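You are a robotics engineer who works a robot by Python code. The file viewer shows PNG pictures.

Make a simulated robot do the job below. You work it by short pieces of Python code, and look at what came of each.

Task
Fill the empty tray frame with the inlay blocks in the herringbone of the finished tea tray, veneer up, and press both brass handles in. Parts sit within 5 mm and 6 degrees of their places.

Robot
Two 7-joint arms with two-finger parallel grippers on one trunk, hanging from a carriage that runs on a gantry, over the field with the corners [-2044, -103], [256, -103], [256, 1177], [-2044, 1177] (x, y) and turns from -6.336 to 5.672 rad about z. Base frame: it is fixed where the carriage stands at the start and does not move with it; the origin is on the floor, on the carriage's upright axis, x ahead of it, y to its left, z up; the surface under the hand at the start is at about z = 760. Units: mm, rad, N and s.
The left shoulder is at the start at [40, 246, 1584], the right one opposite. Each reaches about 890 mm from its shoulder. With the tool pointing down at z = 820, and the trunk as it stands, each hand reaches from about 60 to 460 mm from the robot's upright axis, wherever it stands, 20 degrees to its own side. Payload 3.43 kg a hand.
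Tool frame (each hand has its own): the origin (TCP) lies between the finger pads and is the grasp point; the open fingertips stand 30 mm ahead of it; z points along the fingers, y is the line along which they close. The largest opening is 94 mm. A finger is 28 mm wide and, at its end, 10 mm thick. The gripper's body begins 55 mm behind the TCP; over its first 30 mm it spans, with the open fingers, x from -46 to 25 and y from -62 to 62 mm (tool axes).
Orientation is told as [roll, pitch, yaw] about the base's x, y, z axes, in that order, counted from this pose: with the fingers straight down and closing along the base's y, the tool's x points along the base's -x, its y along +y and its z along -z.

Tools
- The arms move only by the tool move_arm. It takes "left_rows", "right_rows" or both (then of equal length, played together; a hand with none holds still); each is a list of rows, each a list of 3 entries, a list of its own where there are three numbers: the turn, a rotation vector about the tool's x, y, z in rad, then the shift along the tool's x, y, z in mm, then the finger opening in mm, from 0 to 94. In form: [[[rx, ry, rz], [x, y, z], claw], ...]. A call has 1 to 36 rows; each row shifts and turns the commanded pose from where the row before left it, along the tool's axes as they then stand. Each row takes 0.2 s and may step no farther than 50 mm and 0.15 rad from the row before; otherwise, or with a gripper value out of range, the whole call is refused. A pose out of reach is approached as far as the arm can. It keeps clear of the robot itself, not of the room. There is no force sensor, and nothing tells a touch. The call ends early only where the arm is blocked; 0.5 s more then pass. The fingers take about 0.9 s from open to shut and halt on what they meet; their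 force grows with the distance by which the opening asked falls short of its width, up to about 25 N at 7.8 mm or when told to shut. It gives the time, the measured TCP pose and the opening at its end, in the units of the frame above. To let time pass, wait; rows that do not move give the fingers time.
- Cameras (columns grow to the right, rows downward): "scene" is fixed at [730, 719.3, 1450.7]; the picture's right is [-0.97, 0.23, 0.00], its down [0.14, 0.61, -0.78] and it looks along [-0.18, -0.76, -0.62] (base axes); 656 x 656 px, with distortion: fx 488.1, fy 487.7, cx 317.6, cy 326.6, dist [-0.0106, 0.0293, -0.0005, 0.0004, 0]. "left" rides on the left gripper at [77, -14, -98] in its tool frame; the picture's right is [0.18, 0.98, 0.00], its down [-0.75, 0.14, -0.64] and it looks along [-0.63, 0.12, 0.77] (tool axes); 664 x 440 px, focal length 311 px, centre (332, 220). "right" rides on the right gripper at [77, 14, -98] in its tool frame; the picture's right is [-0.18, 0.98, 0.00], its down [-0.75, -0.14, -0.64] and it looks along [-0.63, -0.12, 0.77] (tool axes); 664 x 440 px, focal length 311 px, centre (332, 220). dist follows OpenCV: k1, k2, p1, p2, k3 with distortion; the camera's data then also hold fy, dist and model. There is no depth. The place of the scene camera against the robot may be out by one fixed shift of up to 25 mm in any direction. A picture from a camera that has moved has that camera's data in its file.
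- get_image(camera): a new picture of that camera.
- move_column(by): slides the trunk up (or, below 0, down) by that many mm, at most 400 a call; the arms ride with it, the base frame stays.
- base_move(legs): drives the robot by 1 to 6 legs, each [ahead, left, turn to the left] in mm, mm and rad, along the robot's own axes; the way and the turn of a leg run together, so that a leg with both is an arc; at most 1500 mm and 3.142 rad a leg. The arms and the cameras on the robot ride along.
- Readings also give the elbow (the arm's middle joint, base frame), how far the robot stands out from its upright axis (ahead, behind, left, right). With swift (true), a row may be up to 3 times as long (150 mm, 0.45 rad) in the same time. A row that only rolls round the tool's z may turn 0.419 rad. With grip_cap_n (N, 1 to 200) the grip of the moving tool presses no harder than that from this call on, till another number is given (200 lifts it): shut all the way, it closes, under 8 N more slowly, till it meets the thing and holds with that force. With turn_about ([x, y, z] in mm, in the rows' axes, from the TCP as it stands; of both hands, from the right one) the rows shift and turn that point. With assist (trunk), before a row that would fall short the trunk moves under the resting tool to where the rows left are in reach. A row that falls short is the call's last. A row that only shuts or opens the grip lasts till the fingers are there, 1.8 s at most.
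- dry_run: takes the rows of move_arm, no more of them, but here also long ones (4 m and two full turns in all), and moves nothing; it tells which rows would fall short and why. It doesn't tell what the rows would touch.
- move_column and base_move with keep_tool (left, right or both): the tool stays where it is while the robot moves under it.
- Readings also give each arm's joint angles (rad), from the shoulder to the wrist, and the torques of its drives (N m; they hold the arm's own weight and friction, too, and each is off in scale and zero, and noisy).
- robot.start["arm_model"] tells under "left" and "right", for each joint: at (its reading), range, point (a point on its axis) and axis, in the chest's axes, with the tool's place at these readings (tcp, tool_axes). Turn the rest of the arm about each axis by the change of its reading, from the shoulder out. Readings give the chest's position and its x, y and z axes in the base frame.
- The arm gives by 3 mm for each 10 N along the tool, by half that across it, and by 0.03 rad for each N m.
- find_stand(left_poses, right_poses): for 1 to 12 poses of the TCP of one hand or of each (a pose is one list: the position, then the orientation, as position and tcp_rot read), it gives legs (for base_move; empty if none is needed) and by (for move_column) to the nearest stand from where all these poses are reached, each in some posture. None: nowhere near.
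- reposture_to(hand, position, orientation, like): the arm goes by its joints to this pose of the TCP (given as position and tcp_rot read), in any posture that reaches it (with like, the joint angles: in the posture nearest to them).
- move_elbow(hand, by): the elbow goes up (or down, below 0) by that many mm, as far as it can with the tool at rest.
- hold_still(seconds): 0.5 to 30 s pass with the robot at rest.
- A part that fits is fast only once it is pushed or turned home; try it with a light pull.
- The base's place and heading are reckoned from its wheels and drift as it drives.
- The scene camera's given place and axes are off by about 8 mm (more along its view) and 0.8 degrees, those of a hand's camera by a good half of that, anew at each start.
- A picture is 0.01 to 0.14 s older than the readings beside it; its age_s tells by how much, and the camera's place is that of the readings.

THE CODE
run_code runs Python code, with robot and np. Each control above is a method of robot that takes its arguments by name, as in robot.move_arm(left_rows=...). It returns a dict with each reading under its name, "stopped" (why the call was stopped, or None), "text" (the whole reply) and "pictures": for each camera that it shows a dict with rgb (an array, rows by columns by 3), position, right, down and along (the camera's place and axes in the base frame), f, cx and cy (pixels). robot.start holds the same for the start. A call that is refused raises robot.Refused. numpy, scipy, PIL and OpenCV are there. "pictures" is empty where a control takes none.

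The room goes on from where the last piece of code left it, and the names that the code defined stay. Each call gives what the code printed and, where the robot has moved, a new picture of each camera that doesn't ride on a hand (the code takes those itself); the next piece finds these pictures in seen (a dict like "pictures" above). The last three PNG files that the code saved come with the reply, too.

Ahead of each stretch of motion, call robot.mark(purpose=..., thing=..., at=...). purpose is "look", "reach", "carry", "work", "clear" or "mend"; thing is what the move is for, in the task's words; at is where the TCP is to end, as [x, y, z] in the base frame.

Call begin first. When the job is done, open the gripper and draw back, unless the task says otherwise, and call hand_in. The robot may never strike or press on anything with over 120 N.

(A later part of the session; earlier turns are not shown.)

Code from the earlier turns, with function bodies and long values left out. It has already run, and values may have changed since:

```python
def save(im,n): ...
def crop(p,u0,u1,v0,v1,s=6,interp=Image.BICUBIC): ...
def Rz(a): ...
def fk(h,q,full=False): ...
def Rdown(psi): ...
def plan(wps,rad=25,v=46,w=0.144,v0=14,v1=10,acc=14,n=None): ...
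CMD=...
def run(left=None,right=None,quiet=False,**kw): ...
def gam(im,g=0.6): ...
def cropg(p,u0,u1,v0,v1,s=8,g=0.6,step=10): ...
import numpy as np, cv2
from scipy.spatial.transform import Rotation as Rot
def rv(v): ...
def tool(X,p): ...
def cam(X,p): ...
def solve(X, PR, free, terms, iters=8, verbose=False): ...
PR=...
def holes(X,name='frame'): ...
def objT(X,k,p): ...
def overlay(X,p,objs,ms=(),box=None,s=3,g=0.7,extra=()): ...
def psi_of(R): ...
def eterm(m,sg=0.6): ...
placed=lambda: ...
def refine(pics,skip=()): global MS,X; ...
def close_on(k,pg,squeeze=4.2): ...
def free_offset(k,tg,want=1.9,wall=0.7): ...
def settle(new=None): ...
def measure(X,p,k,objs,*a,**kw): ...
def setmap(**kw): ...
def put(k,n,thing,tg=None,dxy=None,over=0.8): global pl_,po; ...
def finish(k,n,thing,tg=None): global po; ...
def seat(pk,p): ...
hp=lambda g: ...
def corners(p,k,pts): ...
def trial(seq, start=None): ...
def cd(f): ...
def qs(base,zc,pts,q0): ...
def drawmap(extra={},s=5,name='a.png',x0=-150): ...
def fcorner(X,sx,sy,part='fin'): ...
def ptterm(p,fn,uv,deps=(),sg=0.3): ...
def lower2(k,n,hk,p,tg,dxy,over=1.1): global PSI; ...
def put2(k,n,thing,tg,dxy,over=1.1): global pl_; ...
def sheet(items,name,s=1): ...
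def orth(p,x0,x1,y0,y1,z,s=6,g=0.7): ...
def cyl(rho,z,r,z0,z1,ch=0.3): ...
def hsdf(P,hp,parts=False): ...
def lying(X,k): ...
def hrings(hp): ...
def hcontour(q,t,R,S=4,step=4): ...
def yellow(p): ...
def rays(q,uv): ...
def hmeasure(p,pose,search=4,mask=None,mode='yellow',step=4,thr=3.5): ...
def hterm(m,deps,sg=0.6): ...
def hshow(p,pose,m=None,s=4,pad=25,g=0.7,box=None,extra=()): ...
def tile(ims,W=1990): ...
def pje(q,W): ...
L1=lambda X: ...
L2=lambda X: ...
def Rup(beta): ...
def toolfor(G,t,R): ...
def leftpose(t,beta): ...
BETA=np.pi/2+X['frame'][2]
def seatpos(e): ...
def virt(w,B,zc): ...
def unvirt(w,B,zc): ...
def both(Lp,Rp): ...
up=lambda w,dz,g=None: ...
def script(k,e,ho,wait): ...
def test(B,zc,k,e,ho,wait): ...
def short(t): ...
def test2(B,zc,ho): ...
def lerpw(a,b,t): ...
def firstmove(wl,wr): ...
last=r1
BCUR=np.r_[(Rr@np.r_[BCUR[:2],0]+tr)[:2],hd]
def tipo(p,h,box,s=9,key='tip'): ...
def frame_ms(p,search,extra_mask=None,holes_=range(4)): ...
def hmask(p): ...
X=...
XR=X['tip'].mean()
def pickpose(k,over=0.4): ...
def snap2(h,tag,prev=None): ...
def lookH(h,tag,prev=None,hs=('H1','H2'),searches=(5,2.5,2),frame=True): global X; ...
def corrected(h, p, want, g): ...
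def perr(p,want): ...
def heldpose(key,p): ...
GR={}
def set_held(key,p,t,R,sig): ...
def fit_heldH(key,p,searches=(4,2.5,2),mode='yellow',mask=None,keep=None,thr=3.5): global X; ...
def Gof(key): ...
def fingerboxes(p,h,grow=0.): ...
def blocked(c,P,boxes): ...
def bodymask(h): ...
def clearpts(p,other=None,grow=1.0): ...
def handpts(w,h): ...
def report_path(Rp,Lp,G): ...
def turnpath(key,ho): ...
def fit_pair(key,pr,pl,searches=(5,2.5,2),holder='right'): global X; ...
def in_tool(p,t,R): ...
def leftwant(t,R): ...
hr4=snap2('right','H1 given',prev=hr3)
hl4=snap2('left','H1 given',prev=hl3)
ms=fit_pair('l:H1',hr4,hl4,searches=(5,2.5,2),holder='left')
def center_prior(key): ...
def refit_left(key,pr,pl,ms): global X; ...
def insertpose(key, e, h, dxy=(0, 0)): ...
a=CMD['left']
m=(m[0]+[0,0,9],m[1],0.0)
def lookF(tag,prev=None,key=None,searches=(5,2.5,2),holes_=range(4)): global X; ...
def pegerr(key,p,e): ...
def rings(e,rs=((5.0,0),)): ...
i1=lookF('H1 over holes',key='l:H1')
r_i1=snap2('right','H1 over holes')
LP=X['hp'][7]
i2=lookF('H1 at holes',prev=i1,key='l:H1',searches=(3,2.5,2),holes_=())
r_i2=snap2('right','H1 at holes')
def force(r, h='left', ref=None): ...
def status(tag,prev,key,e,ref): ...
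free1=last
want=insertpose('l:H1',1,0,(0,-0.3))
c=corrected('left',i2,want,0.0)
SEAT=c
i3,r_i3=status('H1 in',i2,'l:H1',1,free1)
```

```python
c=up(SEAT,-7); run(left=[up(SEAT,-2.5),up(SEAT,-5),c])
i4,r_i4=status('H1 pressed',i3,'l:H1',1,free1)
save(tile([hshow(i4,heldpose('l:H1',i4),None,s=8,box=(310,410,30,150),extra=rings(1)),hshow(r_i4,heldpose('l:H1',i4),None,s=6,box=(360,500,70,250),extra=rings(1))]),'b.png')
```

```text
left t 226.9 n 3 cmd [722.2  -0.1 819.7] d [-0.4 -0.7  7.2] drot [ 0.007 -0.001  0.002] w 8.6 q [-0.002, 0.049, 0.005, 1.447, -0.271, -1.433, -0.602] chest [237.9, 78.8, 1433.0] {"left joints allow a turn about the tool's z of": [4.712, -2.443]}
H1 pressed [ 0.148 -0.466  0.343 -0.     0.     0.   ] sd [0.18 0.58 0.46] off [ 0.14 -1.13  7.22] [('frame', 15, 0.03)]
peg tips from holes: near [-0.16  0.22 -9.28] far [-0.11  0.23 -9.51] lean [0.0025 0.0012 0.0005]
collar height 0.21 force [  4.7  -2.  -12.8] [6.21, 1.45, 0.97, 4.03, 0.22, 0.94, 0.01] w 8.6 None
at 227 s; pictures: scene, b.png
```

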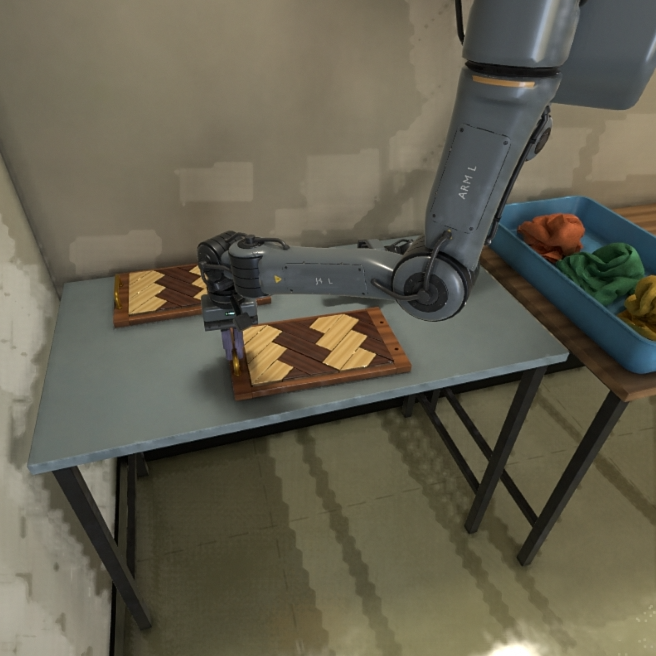

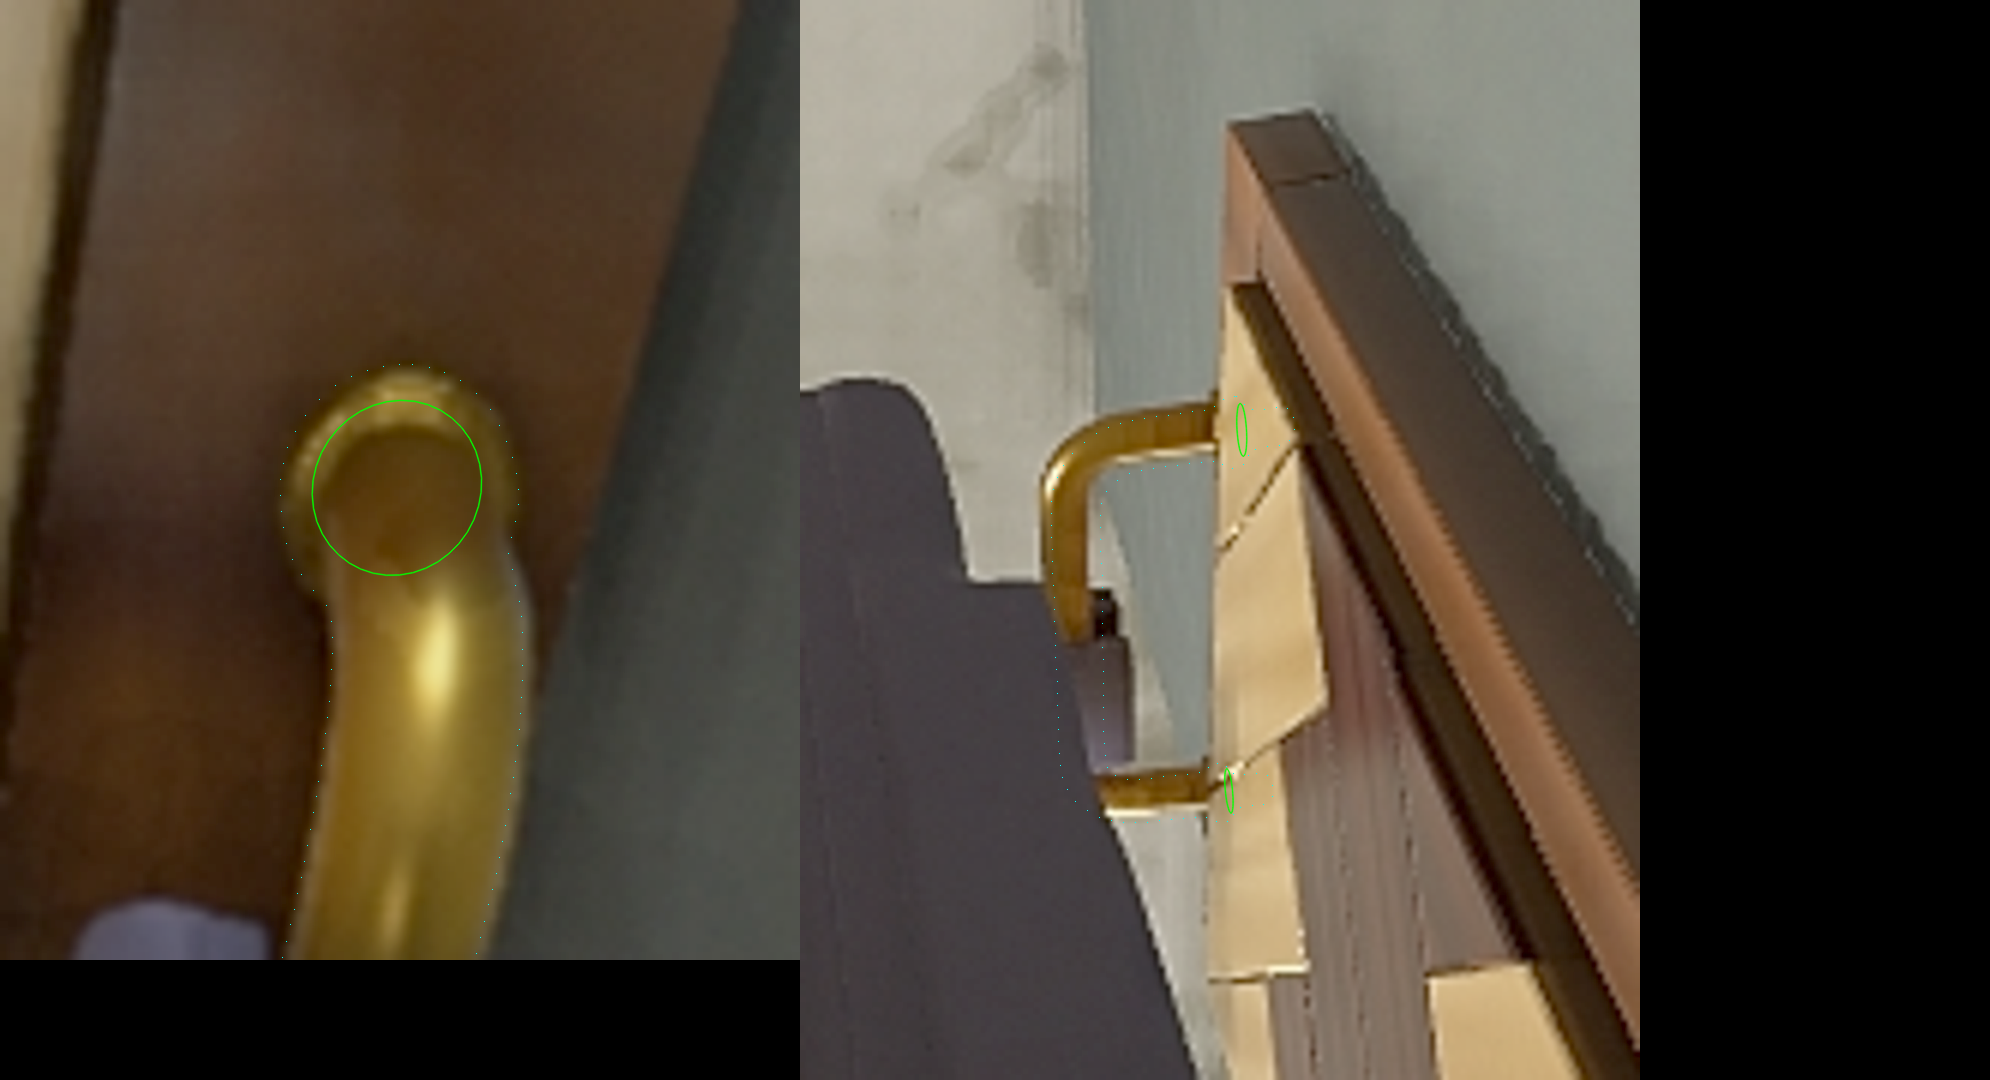

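```python
def seatpose(key,e):
    def f(X):
        H_=holes(X); c=(H_[2*e]+H_[2*e+1])/2; g=X[key]; R=rv(g[3:])@Rup(np.pi/2+X['frame'][2])
        return c+g[:3]-R[:,2]*X['hp'][1],R     # g[2] is the collars' height over the rim
    return f
def tray_hidden(p,W):
    c=cam(X,p)['position']; t,R=objT(X,'frame',p); ix,iy=X['fin']; ox,oy=X['fout']; z0=X['zt'][0]-t[2]
    return blocked(R.T@(c-t),(W-t)@R,[([-ix,-iy,z0],[ix,iy,z0+X['fz'][1]+X['H'][0]+1.5]),([-ox,-oy,z0],[ox,oy,z0+X['fz'][0]-0.5])])
def fit_seat(key,e,pr,pl,h0=2,searches=(4,2.5,2),use_left=True,rmask=None):
    global X
    X[key]=np.array([0,0,h0,0,0,0.]); PR[key]=(X[key].copy(),np.array([.3,.3,5,.02,.02,.003])); pose=seatpose(key,e)
    for se in searches:
        T=[];ms=[];free=[key]
        for p,o,mode in((pr,pl,'yellow'),(pl,pr,'yellow')):
            if p is None or (p is pl and not use_left): ms.append(None); continue
            m=hmeasure(p,pose,se,bodymask(p['cam']),step=2 if p is pr else 3,mode=mode)
            if m:
                t,R=pose(X); ok=clearpts(p,other=tool(X,o) if o else None,grow=1.5)(m)&~tray_hidden(p,m['P']@R.T+t); m.update({a:m[a][ok] for a in('uv','tt','P')}); T.append(hterm(m,[key,'frame']))
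            ms.append(m); _,_,mm=hcontour(cam(X,p),*pose(X),S=1,step=8); FM=frame_ms(p,se,(cv2.dilate(mm,np.ones((7,7),np.uint8))>0).astype(np.uint8),()); p['ms']=FM
            T+=[eterm(m_) for m_ in FM]; free.append('pic%d'%p['idx'])
        X,sd,res=solve(X,PR,free,T,iters=3)
    print(key,X[key].round(3),'sd',sd[key].round(3),[X[k_].round(3) for k_ in free[1:]],[(len(r_),float(np.median(np.abs(r_)).round(2))) for r_ in res]); return ms
for pr_,pl2,h0 in((r_i2,i2,11.4),(r_i3,i3,3),(r_i4,i4,3)):
    PR['pic%d'%pr_['idx']]=(np.array([0,1.5,0,0,0,0]),np.array([.8,.8,.6,.002,.002,.002]))
    ms=fit_seat('s:H1',1,pr_,pl2,h0,use_left=False)
save(tile([hshow(r_i4,seatpose('s:H1',1),ms[0],s=8,box=(380,480,80,230)),overlay(X,r_i4,['frame']+placed(),r_i4['ms'],box=(400,600,70,280),s=5)]),'b.png')
```

```text
s:H1 [ 0.16  -0.341  8.6   -0.008  0.004  0.   ] sd [0.29  0.272 0.353 0.007 0.016 0.003] [array([-0.851,  0.672, -1.385, -0.001,  0.003,  0.001])] [(56, 0.41), (59, 0.25)]
s:H1 [ 0.124 -0.276 -0.212 -0.008  0.009  0.001] sd [0.29  0.274 0.458 0.013 0.018 0.003] [array([-0.676,  0.541, -1.148, -0.001,  0.002,  0.001])] [(54, 0.43), (59, 0.25)]
s:H1 [ 0.091 -0.235  0.272  0.005  0.008  0.001] sd [0.29  0.274 0.337 0.008 0.017 0.003] [array([-0.56 ,  0.534, -1.392, -0.002,  0.003,  0.001])] [(53, 0.43), (59, 0.2)]
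at 227 s; pictures: b.png
```

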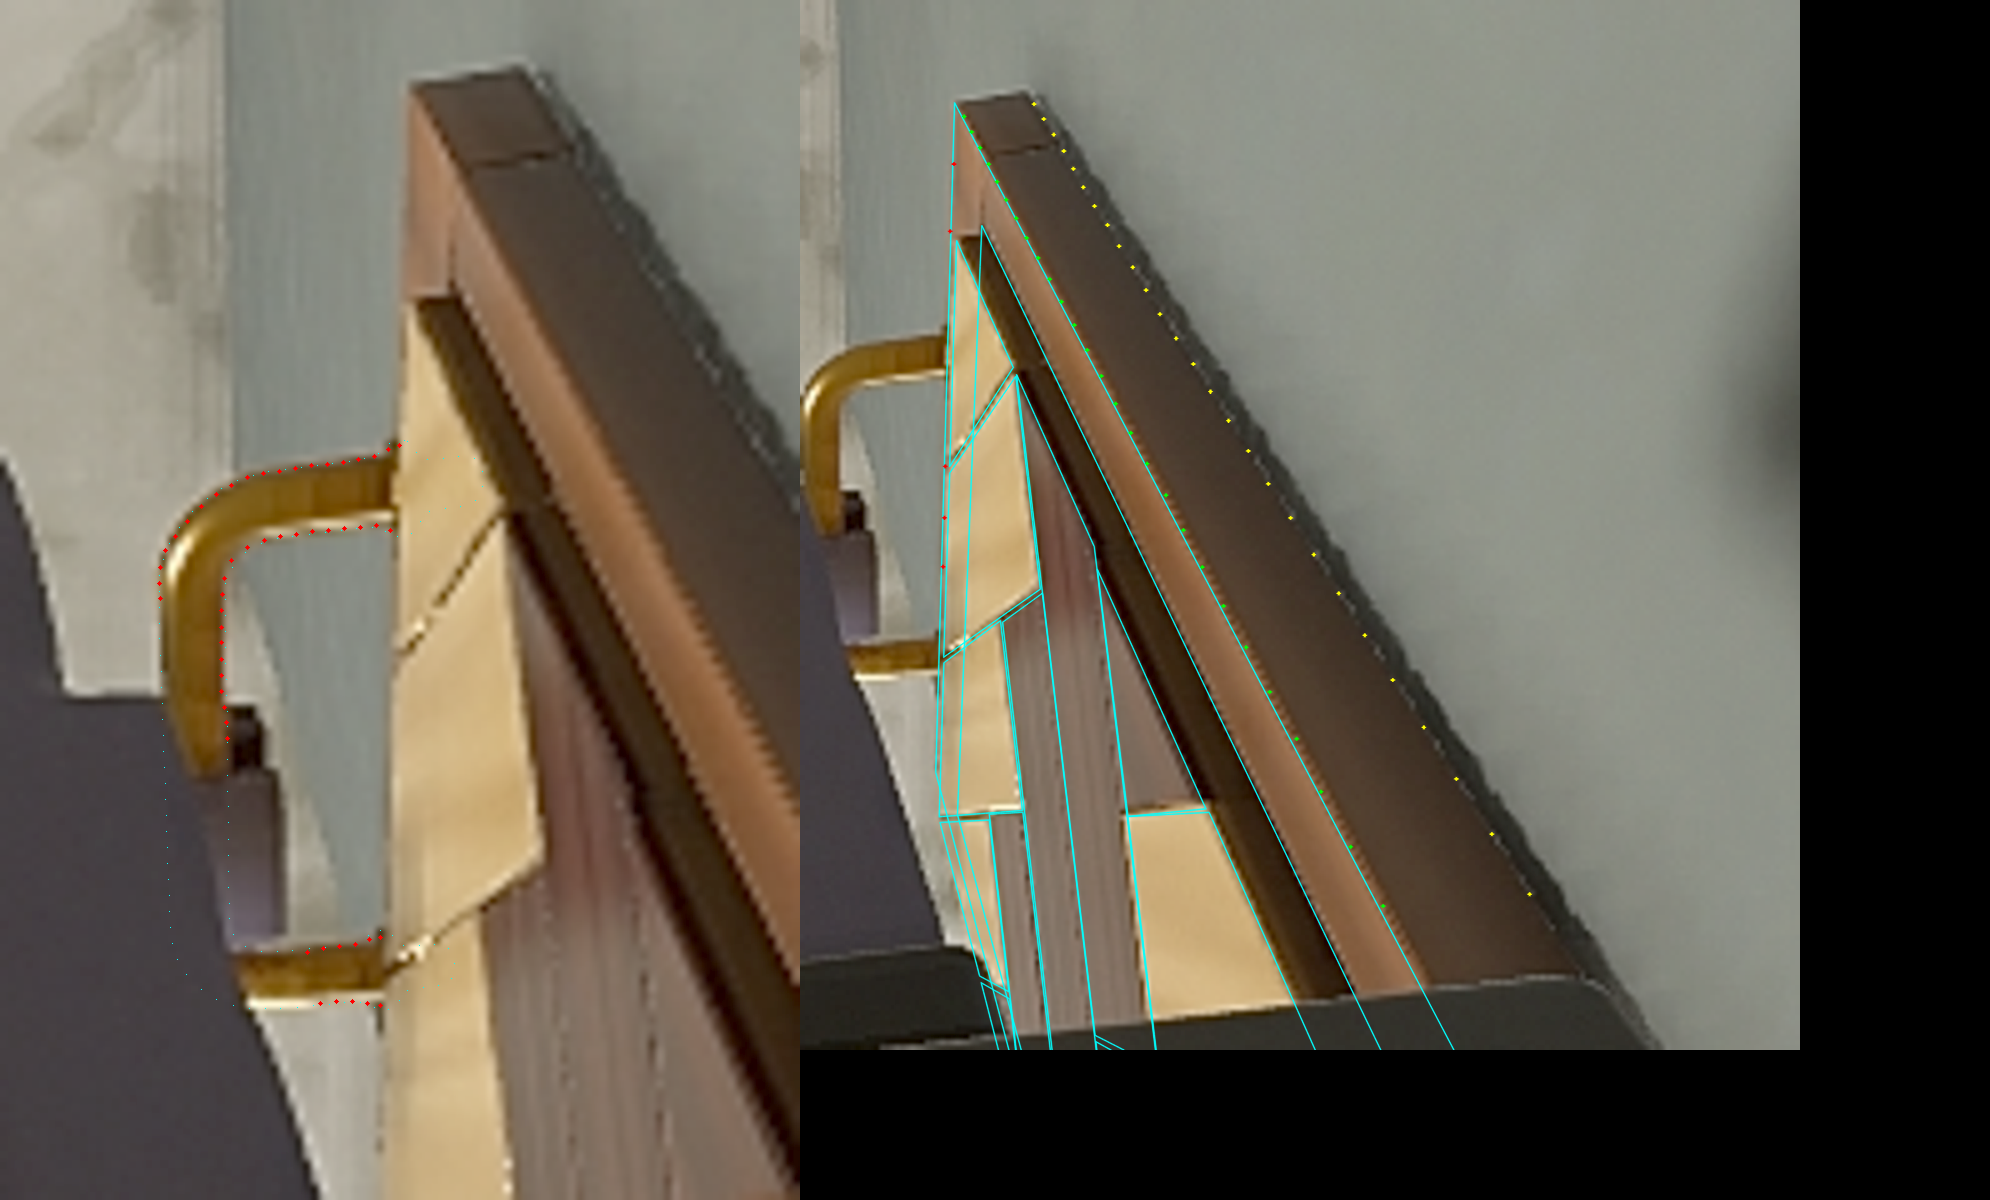

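```python
zt_=tool(X,i4)[0][2]-SEAT[0][2]; print(zt_)
run(left=[up(SEAT,-3),up(SEAT,zt_),up(SEAT,zt_+2),up(SEAT,zt_+3.5)])
i5,r_i5=status('H1 pull',i4,'l:H1',1,free1)
def side(ps,box=(395,465,80,220),s=7): return tile([cropg(p,*box,s=s,g=0.7) for p in ps])
save(side([r_i2,r_i3,r_i4,r_i5]),'b.png'); save(tile([cropg(p,290,410,30,270,s=4,g=0.7) for p in (i2,i3,i4,i5)]),'a.png')
```

```text
0.2233657049695239
left t 228.5 n 4 cmd [722.2  -0.1 830.4] d [-0.4 -0.6  0.3] drot [ 0.007 -0.001 -0.   ] w 8.5 q [-0.003, 0.047, 0.009, 1.459, -0.276, -1.443, -0.602] chest [237.3, 78.5, 1432.9] {"left joints allow a turn about the tool's z of": [4.712, -2.618]}
H1 pull [-1.208  0.637 -0.601  0.     0.     0.   ] sd [0.18 0.58 0.46] off [-1.15 -0.18 -0.74] [('frame', 15, 0.21)]
peg tips from holes: near [-1.37  1.2  -6.51] far [-1.44  1.2  -6.78] lean [ 0.0029  0.0008 -0.0007]
collar height 2.96 force [ 2.4 -0.8  3.4] [11.14, 0.98, 1.31, 8.72, 0.13, -0.01, 0.03] w 8.5 None
at 229 s; pictures: scene, b.png, a.png
```

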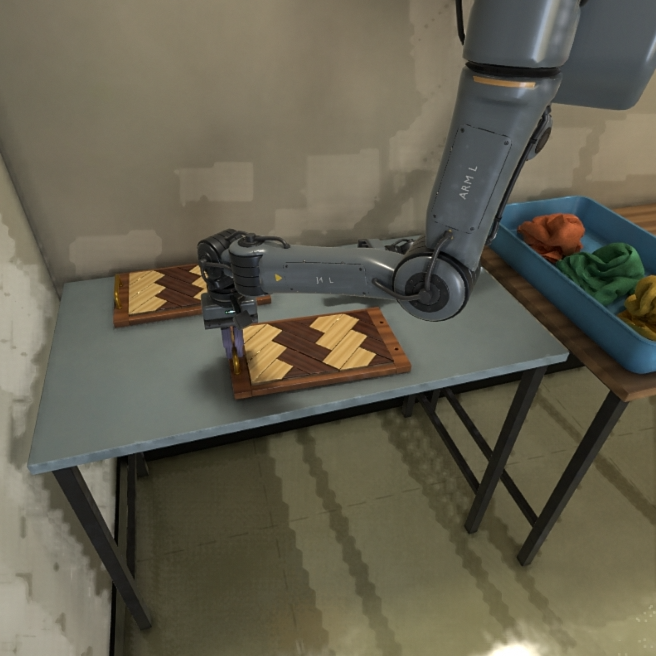

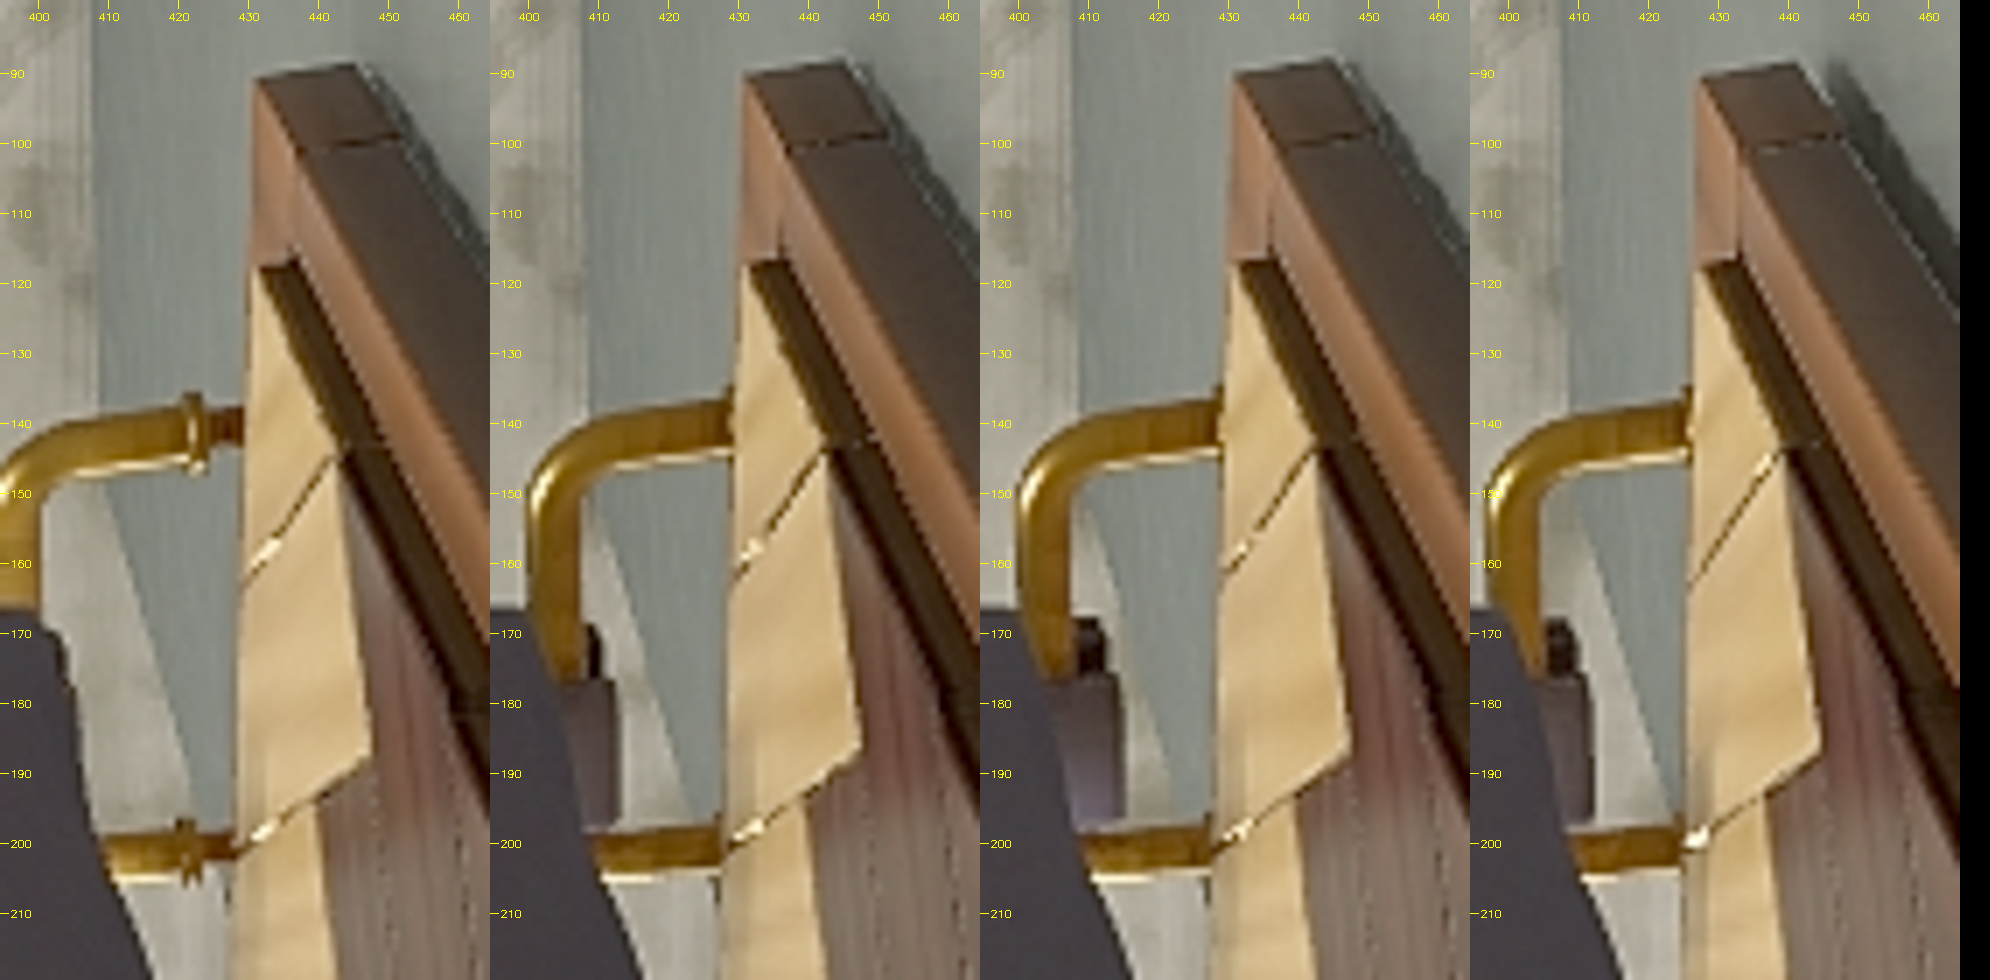

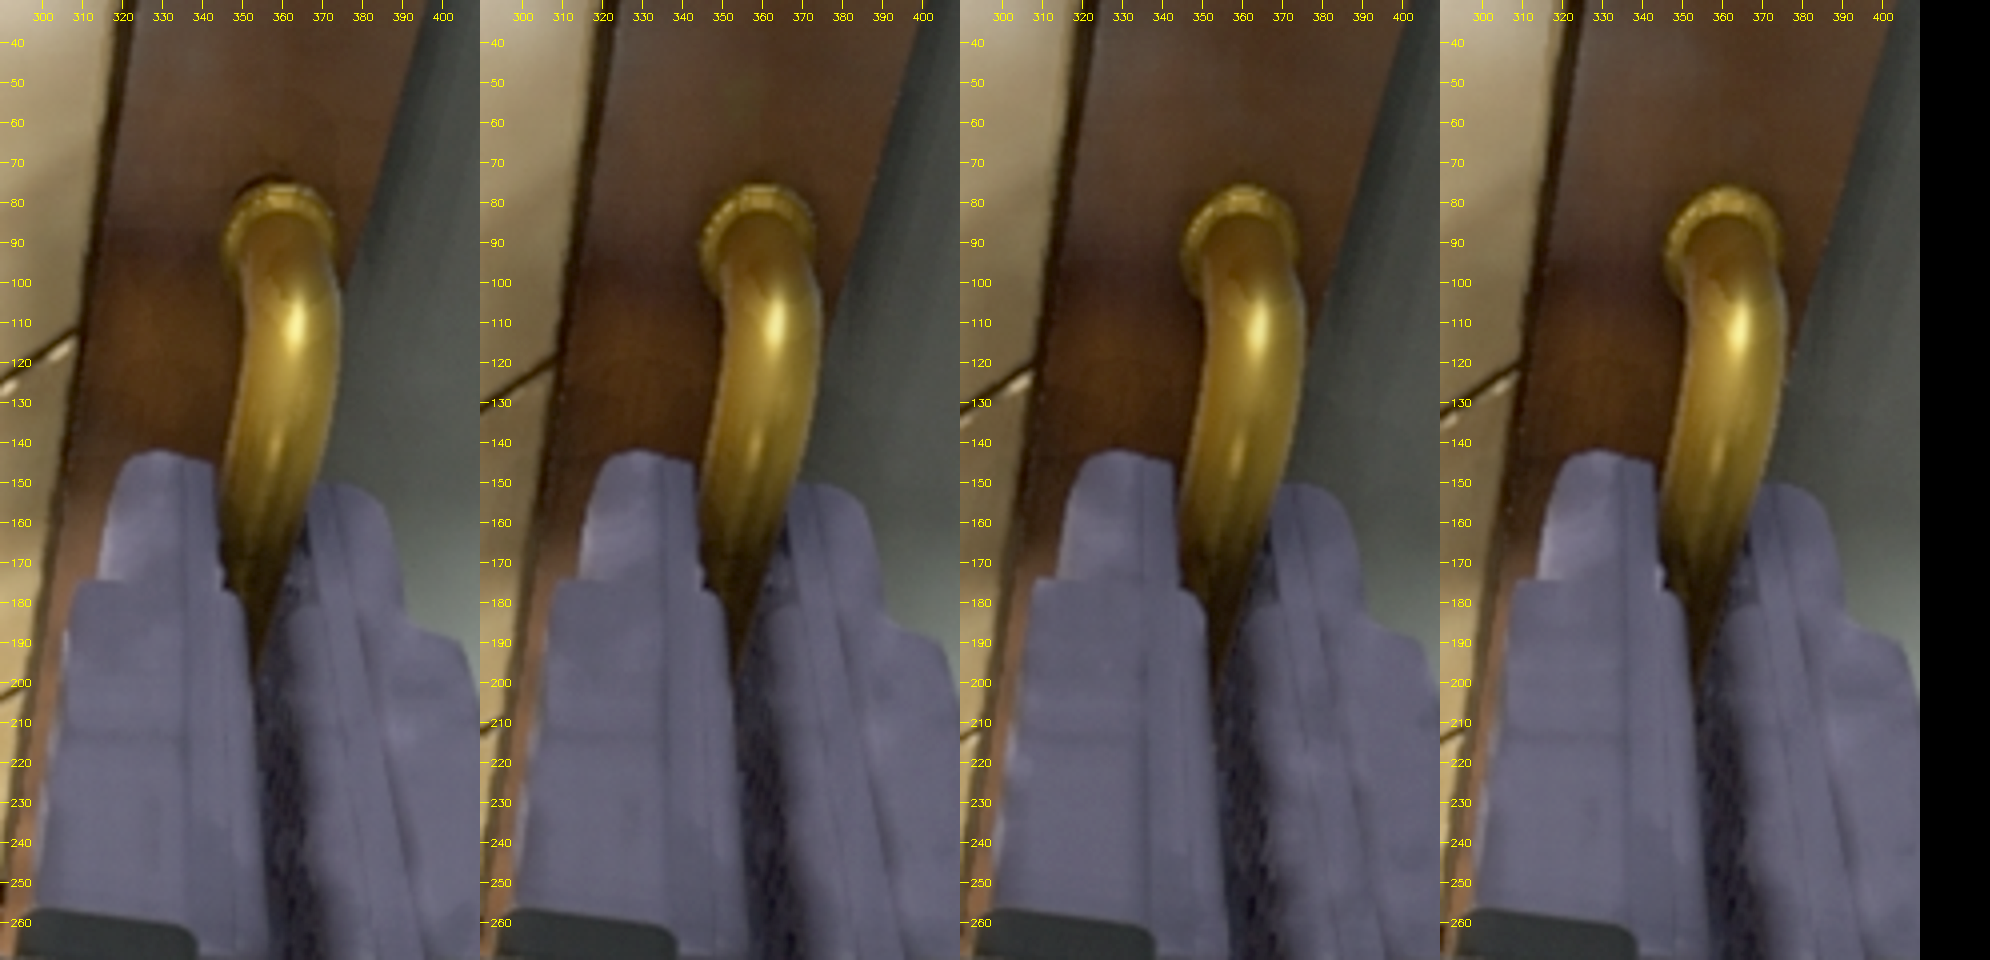

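```python
SR=-18.0
want=pickpose('H2'); hovR=(want[0]+[1.3,0.8,27],want[1],24); a=CMD['right']
m=lerpw(a,hovR,0.75); m=(np.r_[lerpw(a,hovR,0.85)[0][:2],850.],m[1],m[2])
Rp=plan([a,m,hovR],rad=120,v0=14,v1=8)
s0=up(SEAT,0); Lq=plan([up(s0,0,24),up(s0,28,24),(s0[0]+[-25,-12,55],Rdown(BETA-np.pi),24)],rad=14,v=20,v0=8,v1=6,acc=6); Lp=Lq+[Lq[-1]]*(len(Rp)-len(Lq))
for w in Rp[::2]: A=handpts(w,'right'); print(w[0].round(),'tips',(w[0]+w[1][:,2]*32).round(),'low',A[:,2].min().round(),'min y',A[:,1].min().round())
t1=both(Lp,Rp); print(len(Rp),t1); assert 'every row' in t1
run(left=[up(SEAT,1.6),s0])
robot.mark(purpose='clear',thing='first brass handle',at=[float(v) for v in Lq[-1][0]])
run(left=[up(s0,0,24)])
r_i6=snap2('right','H1 let go'); i6=snap2('left','H1 let go')
robot.mark(purpose='reach',thing='second brass handle',at=[float(v) for v in want[0]])
run(left=Lp,right=Rp); PSI=psi_of(CMD['left'][1])
h2h=lookH('right','H2 hover',hs=('H2',),searches=(6,3,2),frame=False); print(perr(h2h,pickpose('H2')))
i7=snap2('left','H1 done')
save(side([r_i4,r_i6]),'b.png'); save(np.vstack([hshow(h2h,L2,h2h['hm'].get('H2'),s=2,box=(0,664,0,330)),gam(crop(i7,0,664,0,330,2),.7)]),'a.png')
```

```text
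[ 478. -178.  863.] tips [ 510. -178.  864.] low 798.0 min y -277.0
[ 476. -197.  861.] tips [ 507. -200.  858.] low 804.0 min y -286.0
[ 473. -221.  859.] tips [ 503. -228.  848.] low 814.0 min y -298.0
[ 471. -246.  856.] tips [ 497. -255.  839.] low 829.0 min y -309.0
[ 469. -271.  854.] tips [ 489. -280.  831.] low 846.0 min y -321.0
[ 466. -294.  849.] tips [ 481. -302.  822.] low 863.0 min y -344.0
[ 465. -313.  840.] tips [ 472. -318.  809.] low 873.0 min y -370.0
[ 463. -325.  825.] tips [ 465. -327.  793.] low 875.0 min y -389.0
[ 463. -329.  819.] tips [ 463. -329.  787.] low 874.0 min y -395.0
17 every row is in reach
left t 229.7 n 2 cmd [722.2  -0.1 826.7] d [ 1.3  0.2 -0.5] drot [ 0.005 -0.005  0.002] w 8.5 q [-0.003, 0.051, 0.005, 1.449, -0.272, -1.429, -0.6] chest [238.0, 78.5, 1432.9] {"left joints allow a turn about the tool's z of": [4.712, -2.618]}
left t 230.6 n 1 cmd [722.2  -0.1 826.7] d [-0.2 -0.2  0.1] drot [ 0.005 -0.005  0.002] w 24.0 q [-0.005, 0.051, 0.003, 1.449, -0.272, -1.428, -0.6] chest [237.9, 78.5, 1432.9] {"left joints allow a turn about the tool's z of": [4.712, -2.618]}
left t 235.0 n 17 cmd [697.2 -12.1 881.7] d [-0.8 -0.3 -1. ] drot [ 0.005 -0.003  0.001] w 24.0 q [-0.054, -0.003, 0.002, 1.655, -0.286, -1.604, -0.581] chest [238.0, 78.0, 1431.0] {"left joints allow a turn about the tool's z of": [3.316, -4.887], "right joints allow a turn about the tool's z of": [2.793, -4.887]}
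right t 235.0 n 17 cmd [ 462.9 -329.4  819.2] d [-1.4 -0.4 -1.4] drot [-0.     0.005  0.003] w 23.9 q [0.108, 0.079, -0.201, 1.319, -0.564, -1.388, -0.159] chest [238.0, 78.0, 1431.0] {"left joints allow a turn about the tool's z of": [3.316, -4.887], "right joints allow a turn about the tool's z of": [2.793, -4.887]}
H2 hover [-0.079  0.701 -0.434  0.    -0.    -0.   ] sd [0.3  0.29 0.36] off [-0.81  0.19 -1.07] [('H', 106, 0.14)]
(array([ 0.48,  1.1 , 25.93]), array([-0.0004,  0.004 ,  0.0008]))
at 235 s; pictures: scene, b.png, a.png
```

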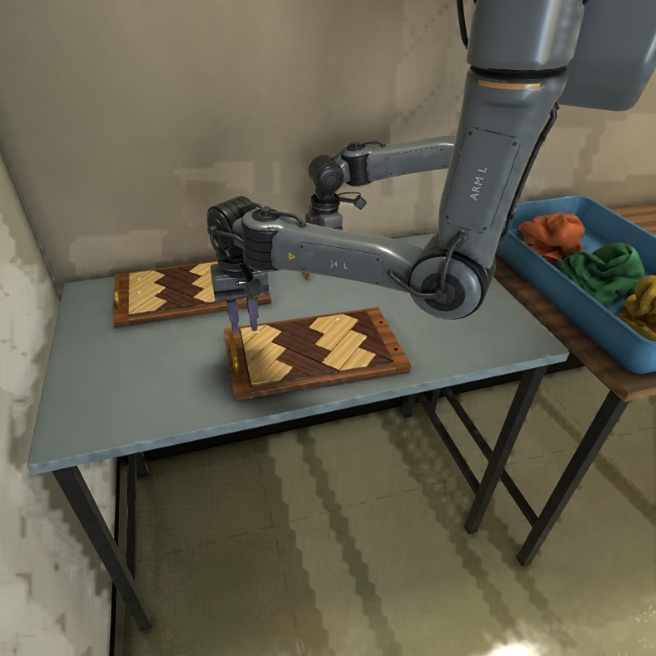

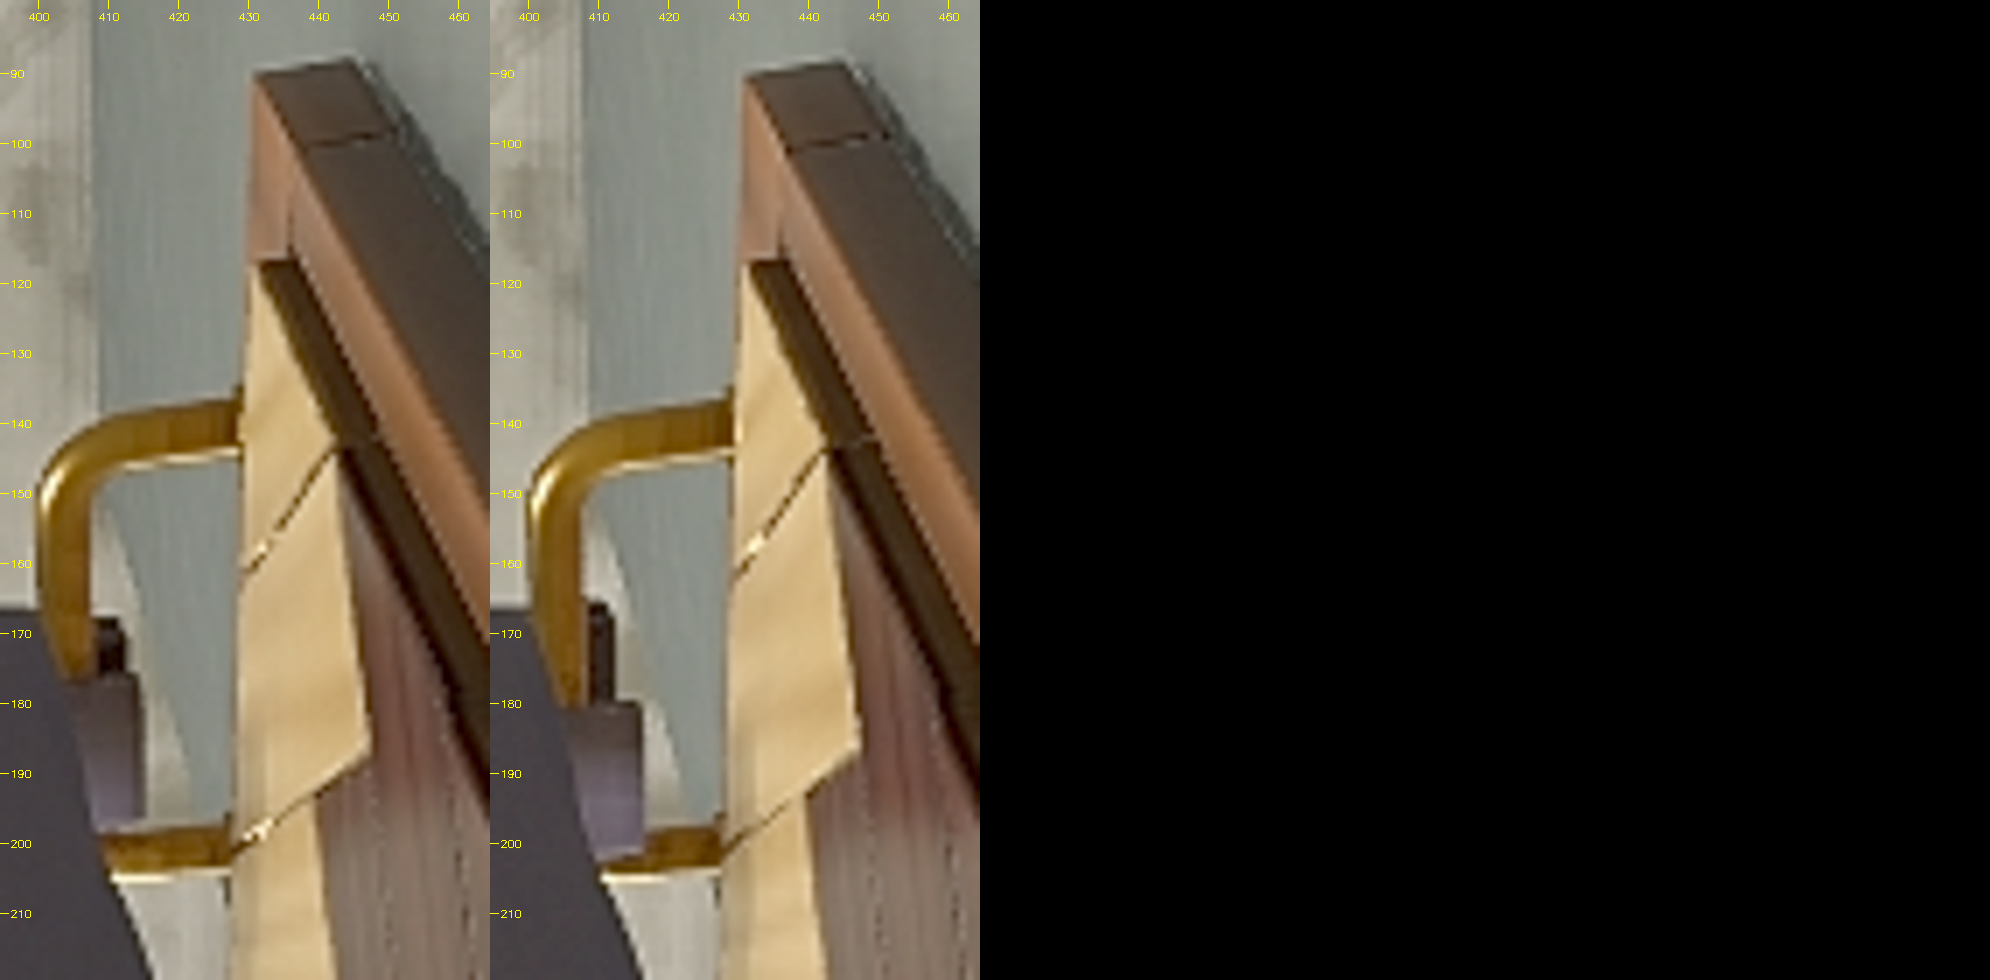

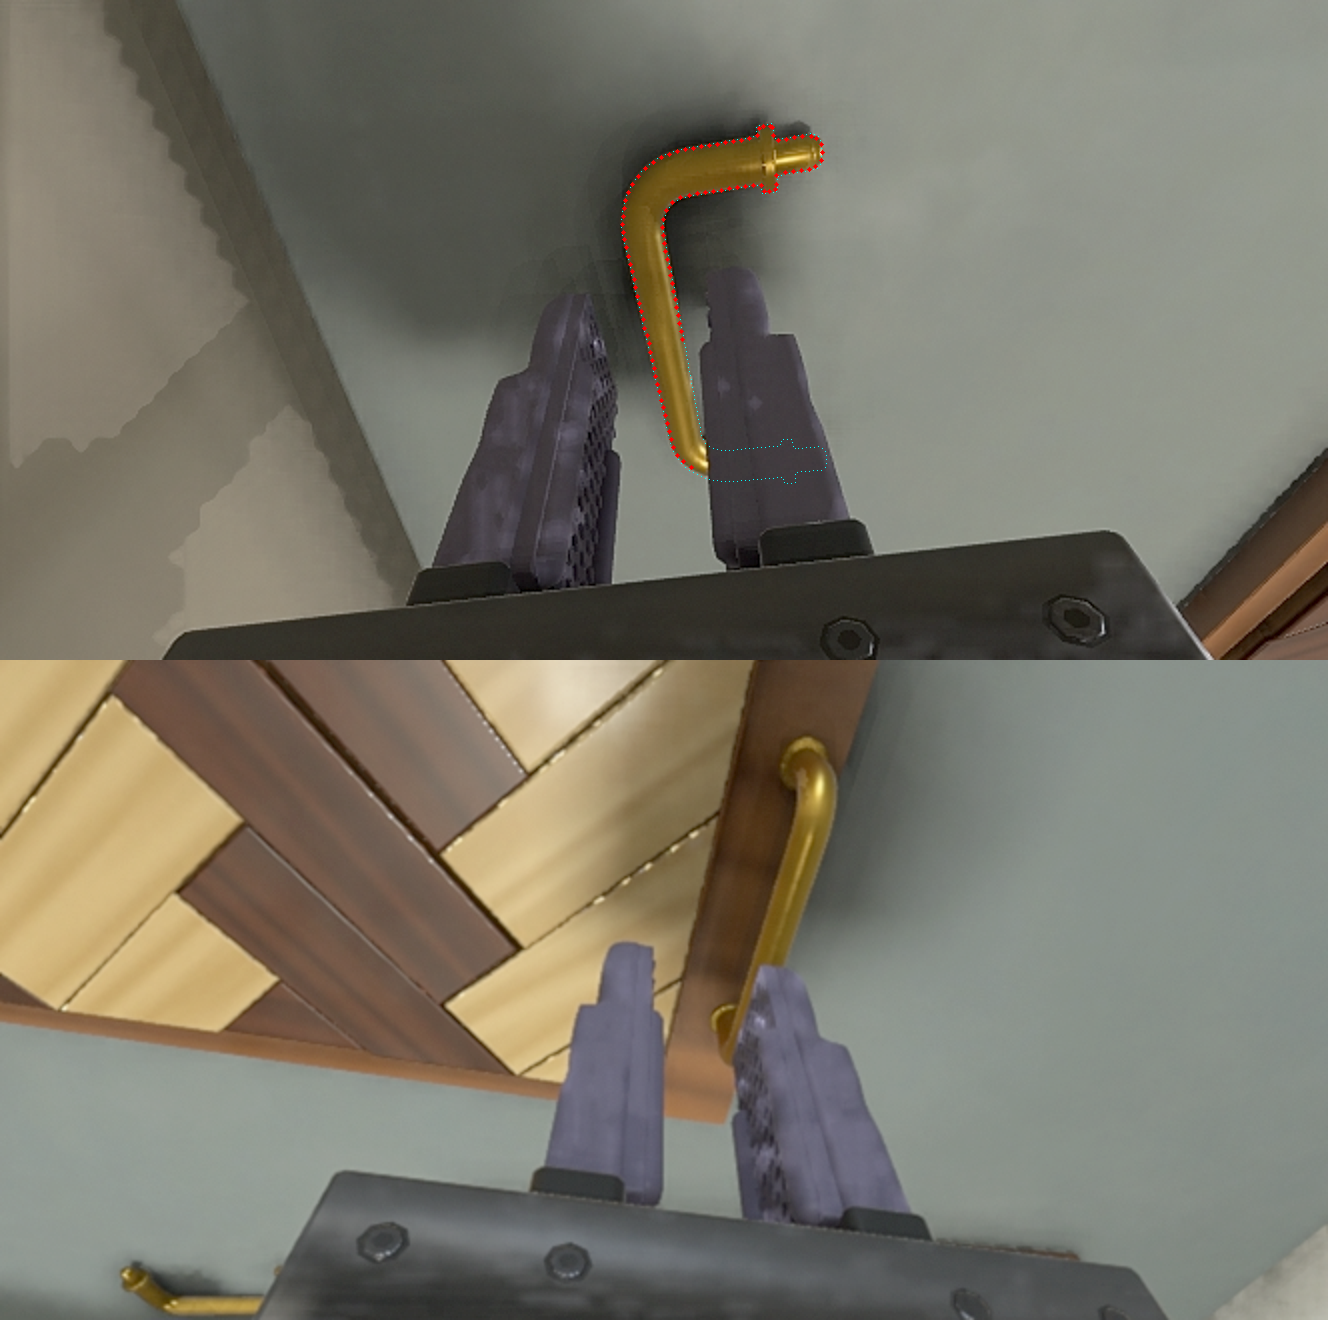

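```python
want=pickpose('H2'); c=corrected('right',h2h,want,20)
run(right=plan([CMD['right'],up(c,12),c],rad=6,v0=9,v1=4,acc=6))
h2g=lookH('right','H2 grasp',prev=h2h,hs=('H2',),searches=(3,2),frame=False); d,dr_=perr(h2g,pickpose('H2')); print(d,dr_)
assert np.abs(d[:2]).max()<1.6 and abs(d[2])<1.8
c=CMD['right']; dz=-d[2] if d[2]>0.6 else 0
run(right=([(c[0]+[0,0,dz],c[1],20)] if dz else [])+[(c[0]+[0,0,dz],c[1],4.0)])
h2c=snap2('right','H2 closed',prev=h2g); X['pic%d'%h2c['idx']][:3]+=tool(X,h2g)[0]+[0,0,dz]-tool(X,h2c)[0]
t,R=lying(X,'H2'); set_held('r:H2',h2c,t,R,[.6,.6,.4,.02,.004,.01]); print(X['r:H2'].round(2))
m=fit_heldH('r:H2',h2c,searches=(4,2.5,2),mask=bodymask('right'),keep=clearpts(h2c))
save(hshow(h2c,heldpose('r:H2',h2c),m,s=4,box=(220,520,0,290)),'a.png')
HO2=np.array([540,-160,868.])
Rp,G=turnpath('r:H2',HO2); hov=up(leftpose(HO2,BETA)+(24,),27); hov=(hov[0]+[-2,4,1],hov[1],24)
Lq=plan([CMD['left'],hov],v=32,v0=8,v1=6,acc=8,w=0.1); Lp=[CMD['left']]*(len(Rp)+1-len(Lq))+Lq
report_path(Rp,Lp,G); print(len(Rp),len(Lp),both(Lp,Rp+[Rp[-1]]*(len(Lp)-len(Rp))))
```

```text
right t 236.1 n 4 cmd [ 462.5 -330.5  793.3] d [-1.4 -0.7 -0.7] drot [-0.001  0.001  0.001] w 19.8 q [0.136, 0.106, -0.258, 1.223, -0.517, -1.292, -0.162] chest [238.0, 78.0, 1431.0] {"right joints allow a turn about the tool's z of": [2.443, -4.887]}
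H2 grasp [ 0.711  1.488 -0.804  0.    -0.     0.   ] sd [0.29 0.29 0.28] off [-0.82 -0.21 -1.46] [('H', 104, 0.16)]
[ 0.1  -0.23 -0.39] [-0.0002 -0.0023  0.0009]
right t 237.1 n 1 cmd [ 462.5 -330.5  793.3] d [-1.4 -0.7 -0.6] drot [-0.001  0.001  0.001] w 9.1 q [0.136, 0.106, -0.258, 1.223, -0.517, -1.292, -0.161] chest [238.0, 78.0, 1431.0] {"right joints allow a turn about the tool's z of": [2.443, -4.887]}
[-17.17   0.25  26.85   0.     0.     0.  ]
r:H2 [-16.95    0.307  27.441  -0.003  -0.      0.016] sd [0.103 0.076 0.243 0.007 0.002 0.003] 109 0.17
[ 462. -330.  803.] hand low 858.0 handle low 770.0 max x 520.0 | L [697. -12. 882.] apart 247.0
[ 464. -326.  816.] hand low 868.0 handle low 783.0 max x 521.0 | L [697. -12. 882.] apart 242.0
[ 467. -318.  822.] hand low 867.0 handle low 785.0 max x 521.0 | L [697. -12. 882.] apart 236.0
[ 470. -307.  828.] hand low 864.0 handle low 786.0 max x 521.0 | L [697. -12. 882.] apart 232.0
[ 474. -297.  833.] hand low 860.0 handle low 788.0 max x 519.0 | L [697. -12. 882.] apart 229.0
[ 477. -287.  838.] hand low 855.0 handle low 790.0 max x 516.0 | L [697. -12. 882.] apart 228.0
[ 480. -276.  843.] hand low 849.0 handle low 792.0 max x 512.0 | L [697. -12. 882.] apart 227.0
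[ 484. -266.  847.] hand low 843.0 handle low 794.0 max x 507.0 | L [697. -12. 882.] apart 224.0
[ 487. -256.  851.] hand low 837.0 handle low 796.0 max x 502.0 | L [697. -12. 882.] apart 220.0
[ 491. -245.  854.] hand low 831.0 handle low 798.0 max x 495.0 | L [691. -17. 883.] apart 207.0
[ 494. -235.  856.] hand low 824.0 handle low 801.0 max x 489.0 | L [680. -27. 886.] apart 186.0
[ 497. -225.  858.] hand low 818.0 handle low 804.0 max x 482.0 | L [662. -41. 890.] apart 158.0
[ 501. -214.  860.] hand low 812.0 handle low 807.0 max x 475.0 | L [638. -61. 895.] apart 124.0
[ 504. -204.  862.] hand low 807.0 handle low 812.0 max x 468.0 | L [615. -81. 901.] apart 94.0
[ 508. -194.  864.] hand low 804.0 handle low 817.0 max x 462.0 | L [ 591. -100.  906.] apart 73.0
[ 511. -185.  865.] hand low 802.0 handle low 822.0 max x 457.0 | L [ 569. -119.  911.] apart 63.0
[ 512. -180.  866.] hand low 798.0 handle low 825.0 max x 461.0 | L [ 553. -132.  915.] apart 58.0
[ 513. -178.  866.] hand low 796.0 handle low 827.0 max x 463.0 | L [ 542. -141.  917.] apart 57.0
[ 513. -178.  866.] hand low 796.0 handle low 827.0 max x 463.0 | L [ 538. -144.  918.] apart 55.0
18 19 every row is in reach
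at 237 s; pictures: scene, a.png
```

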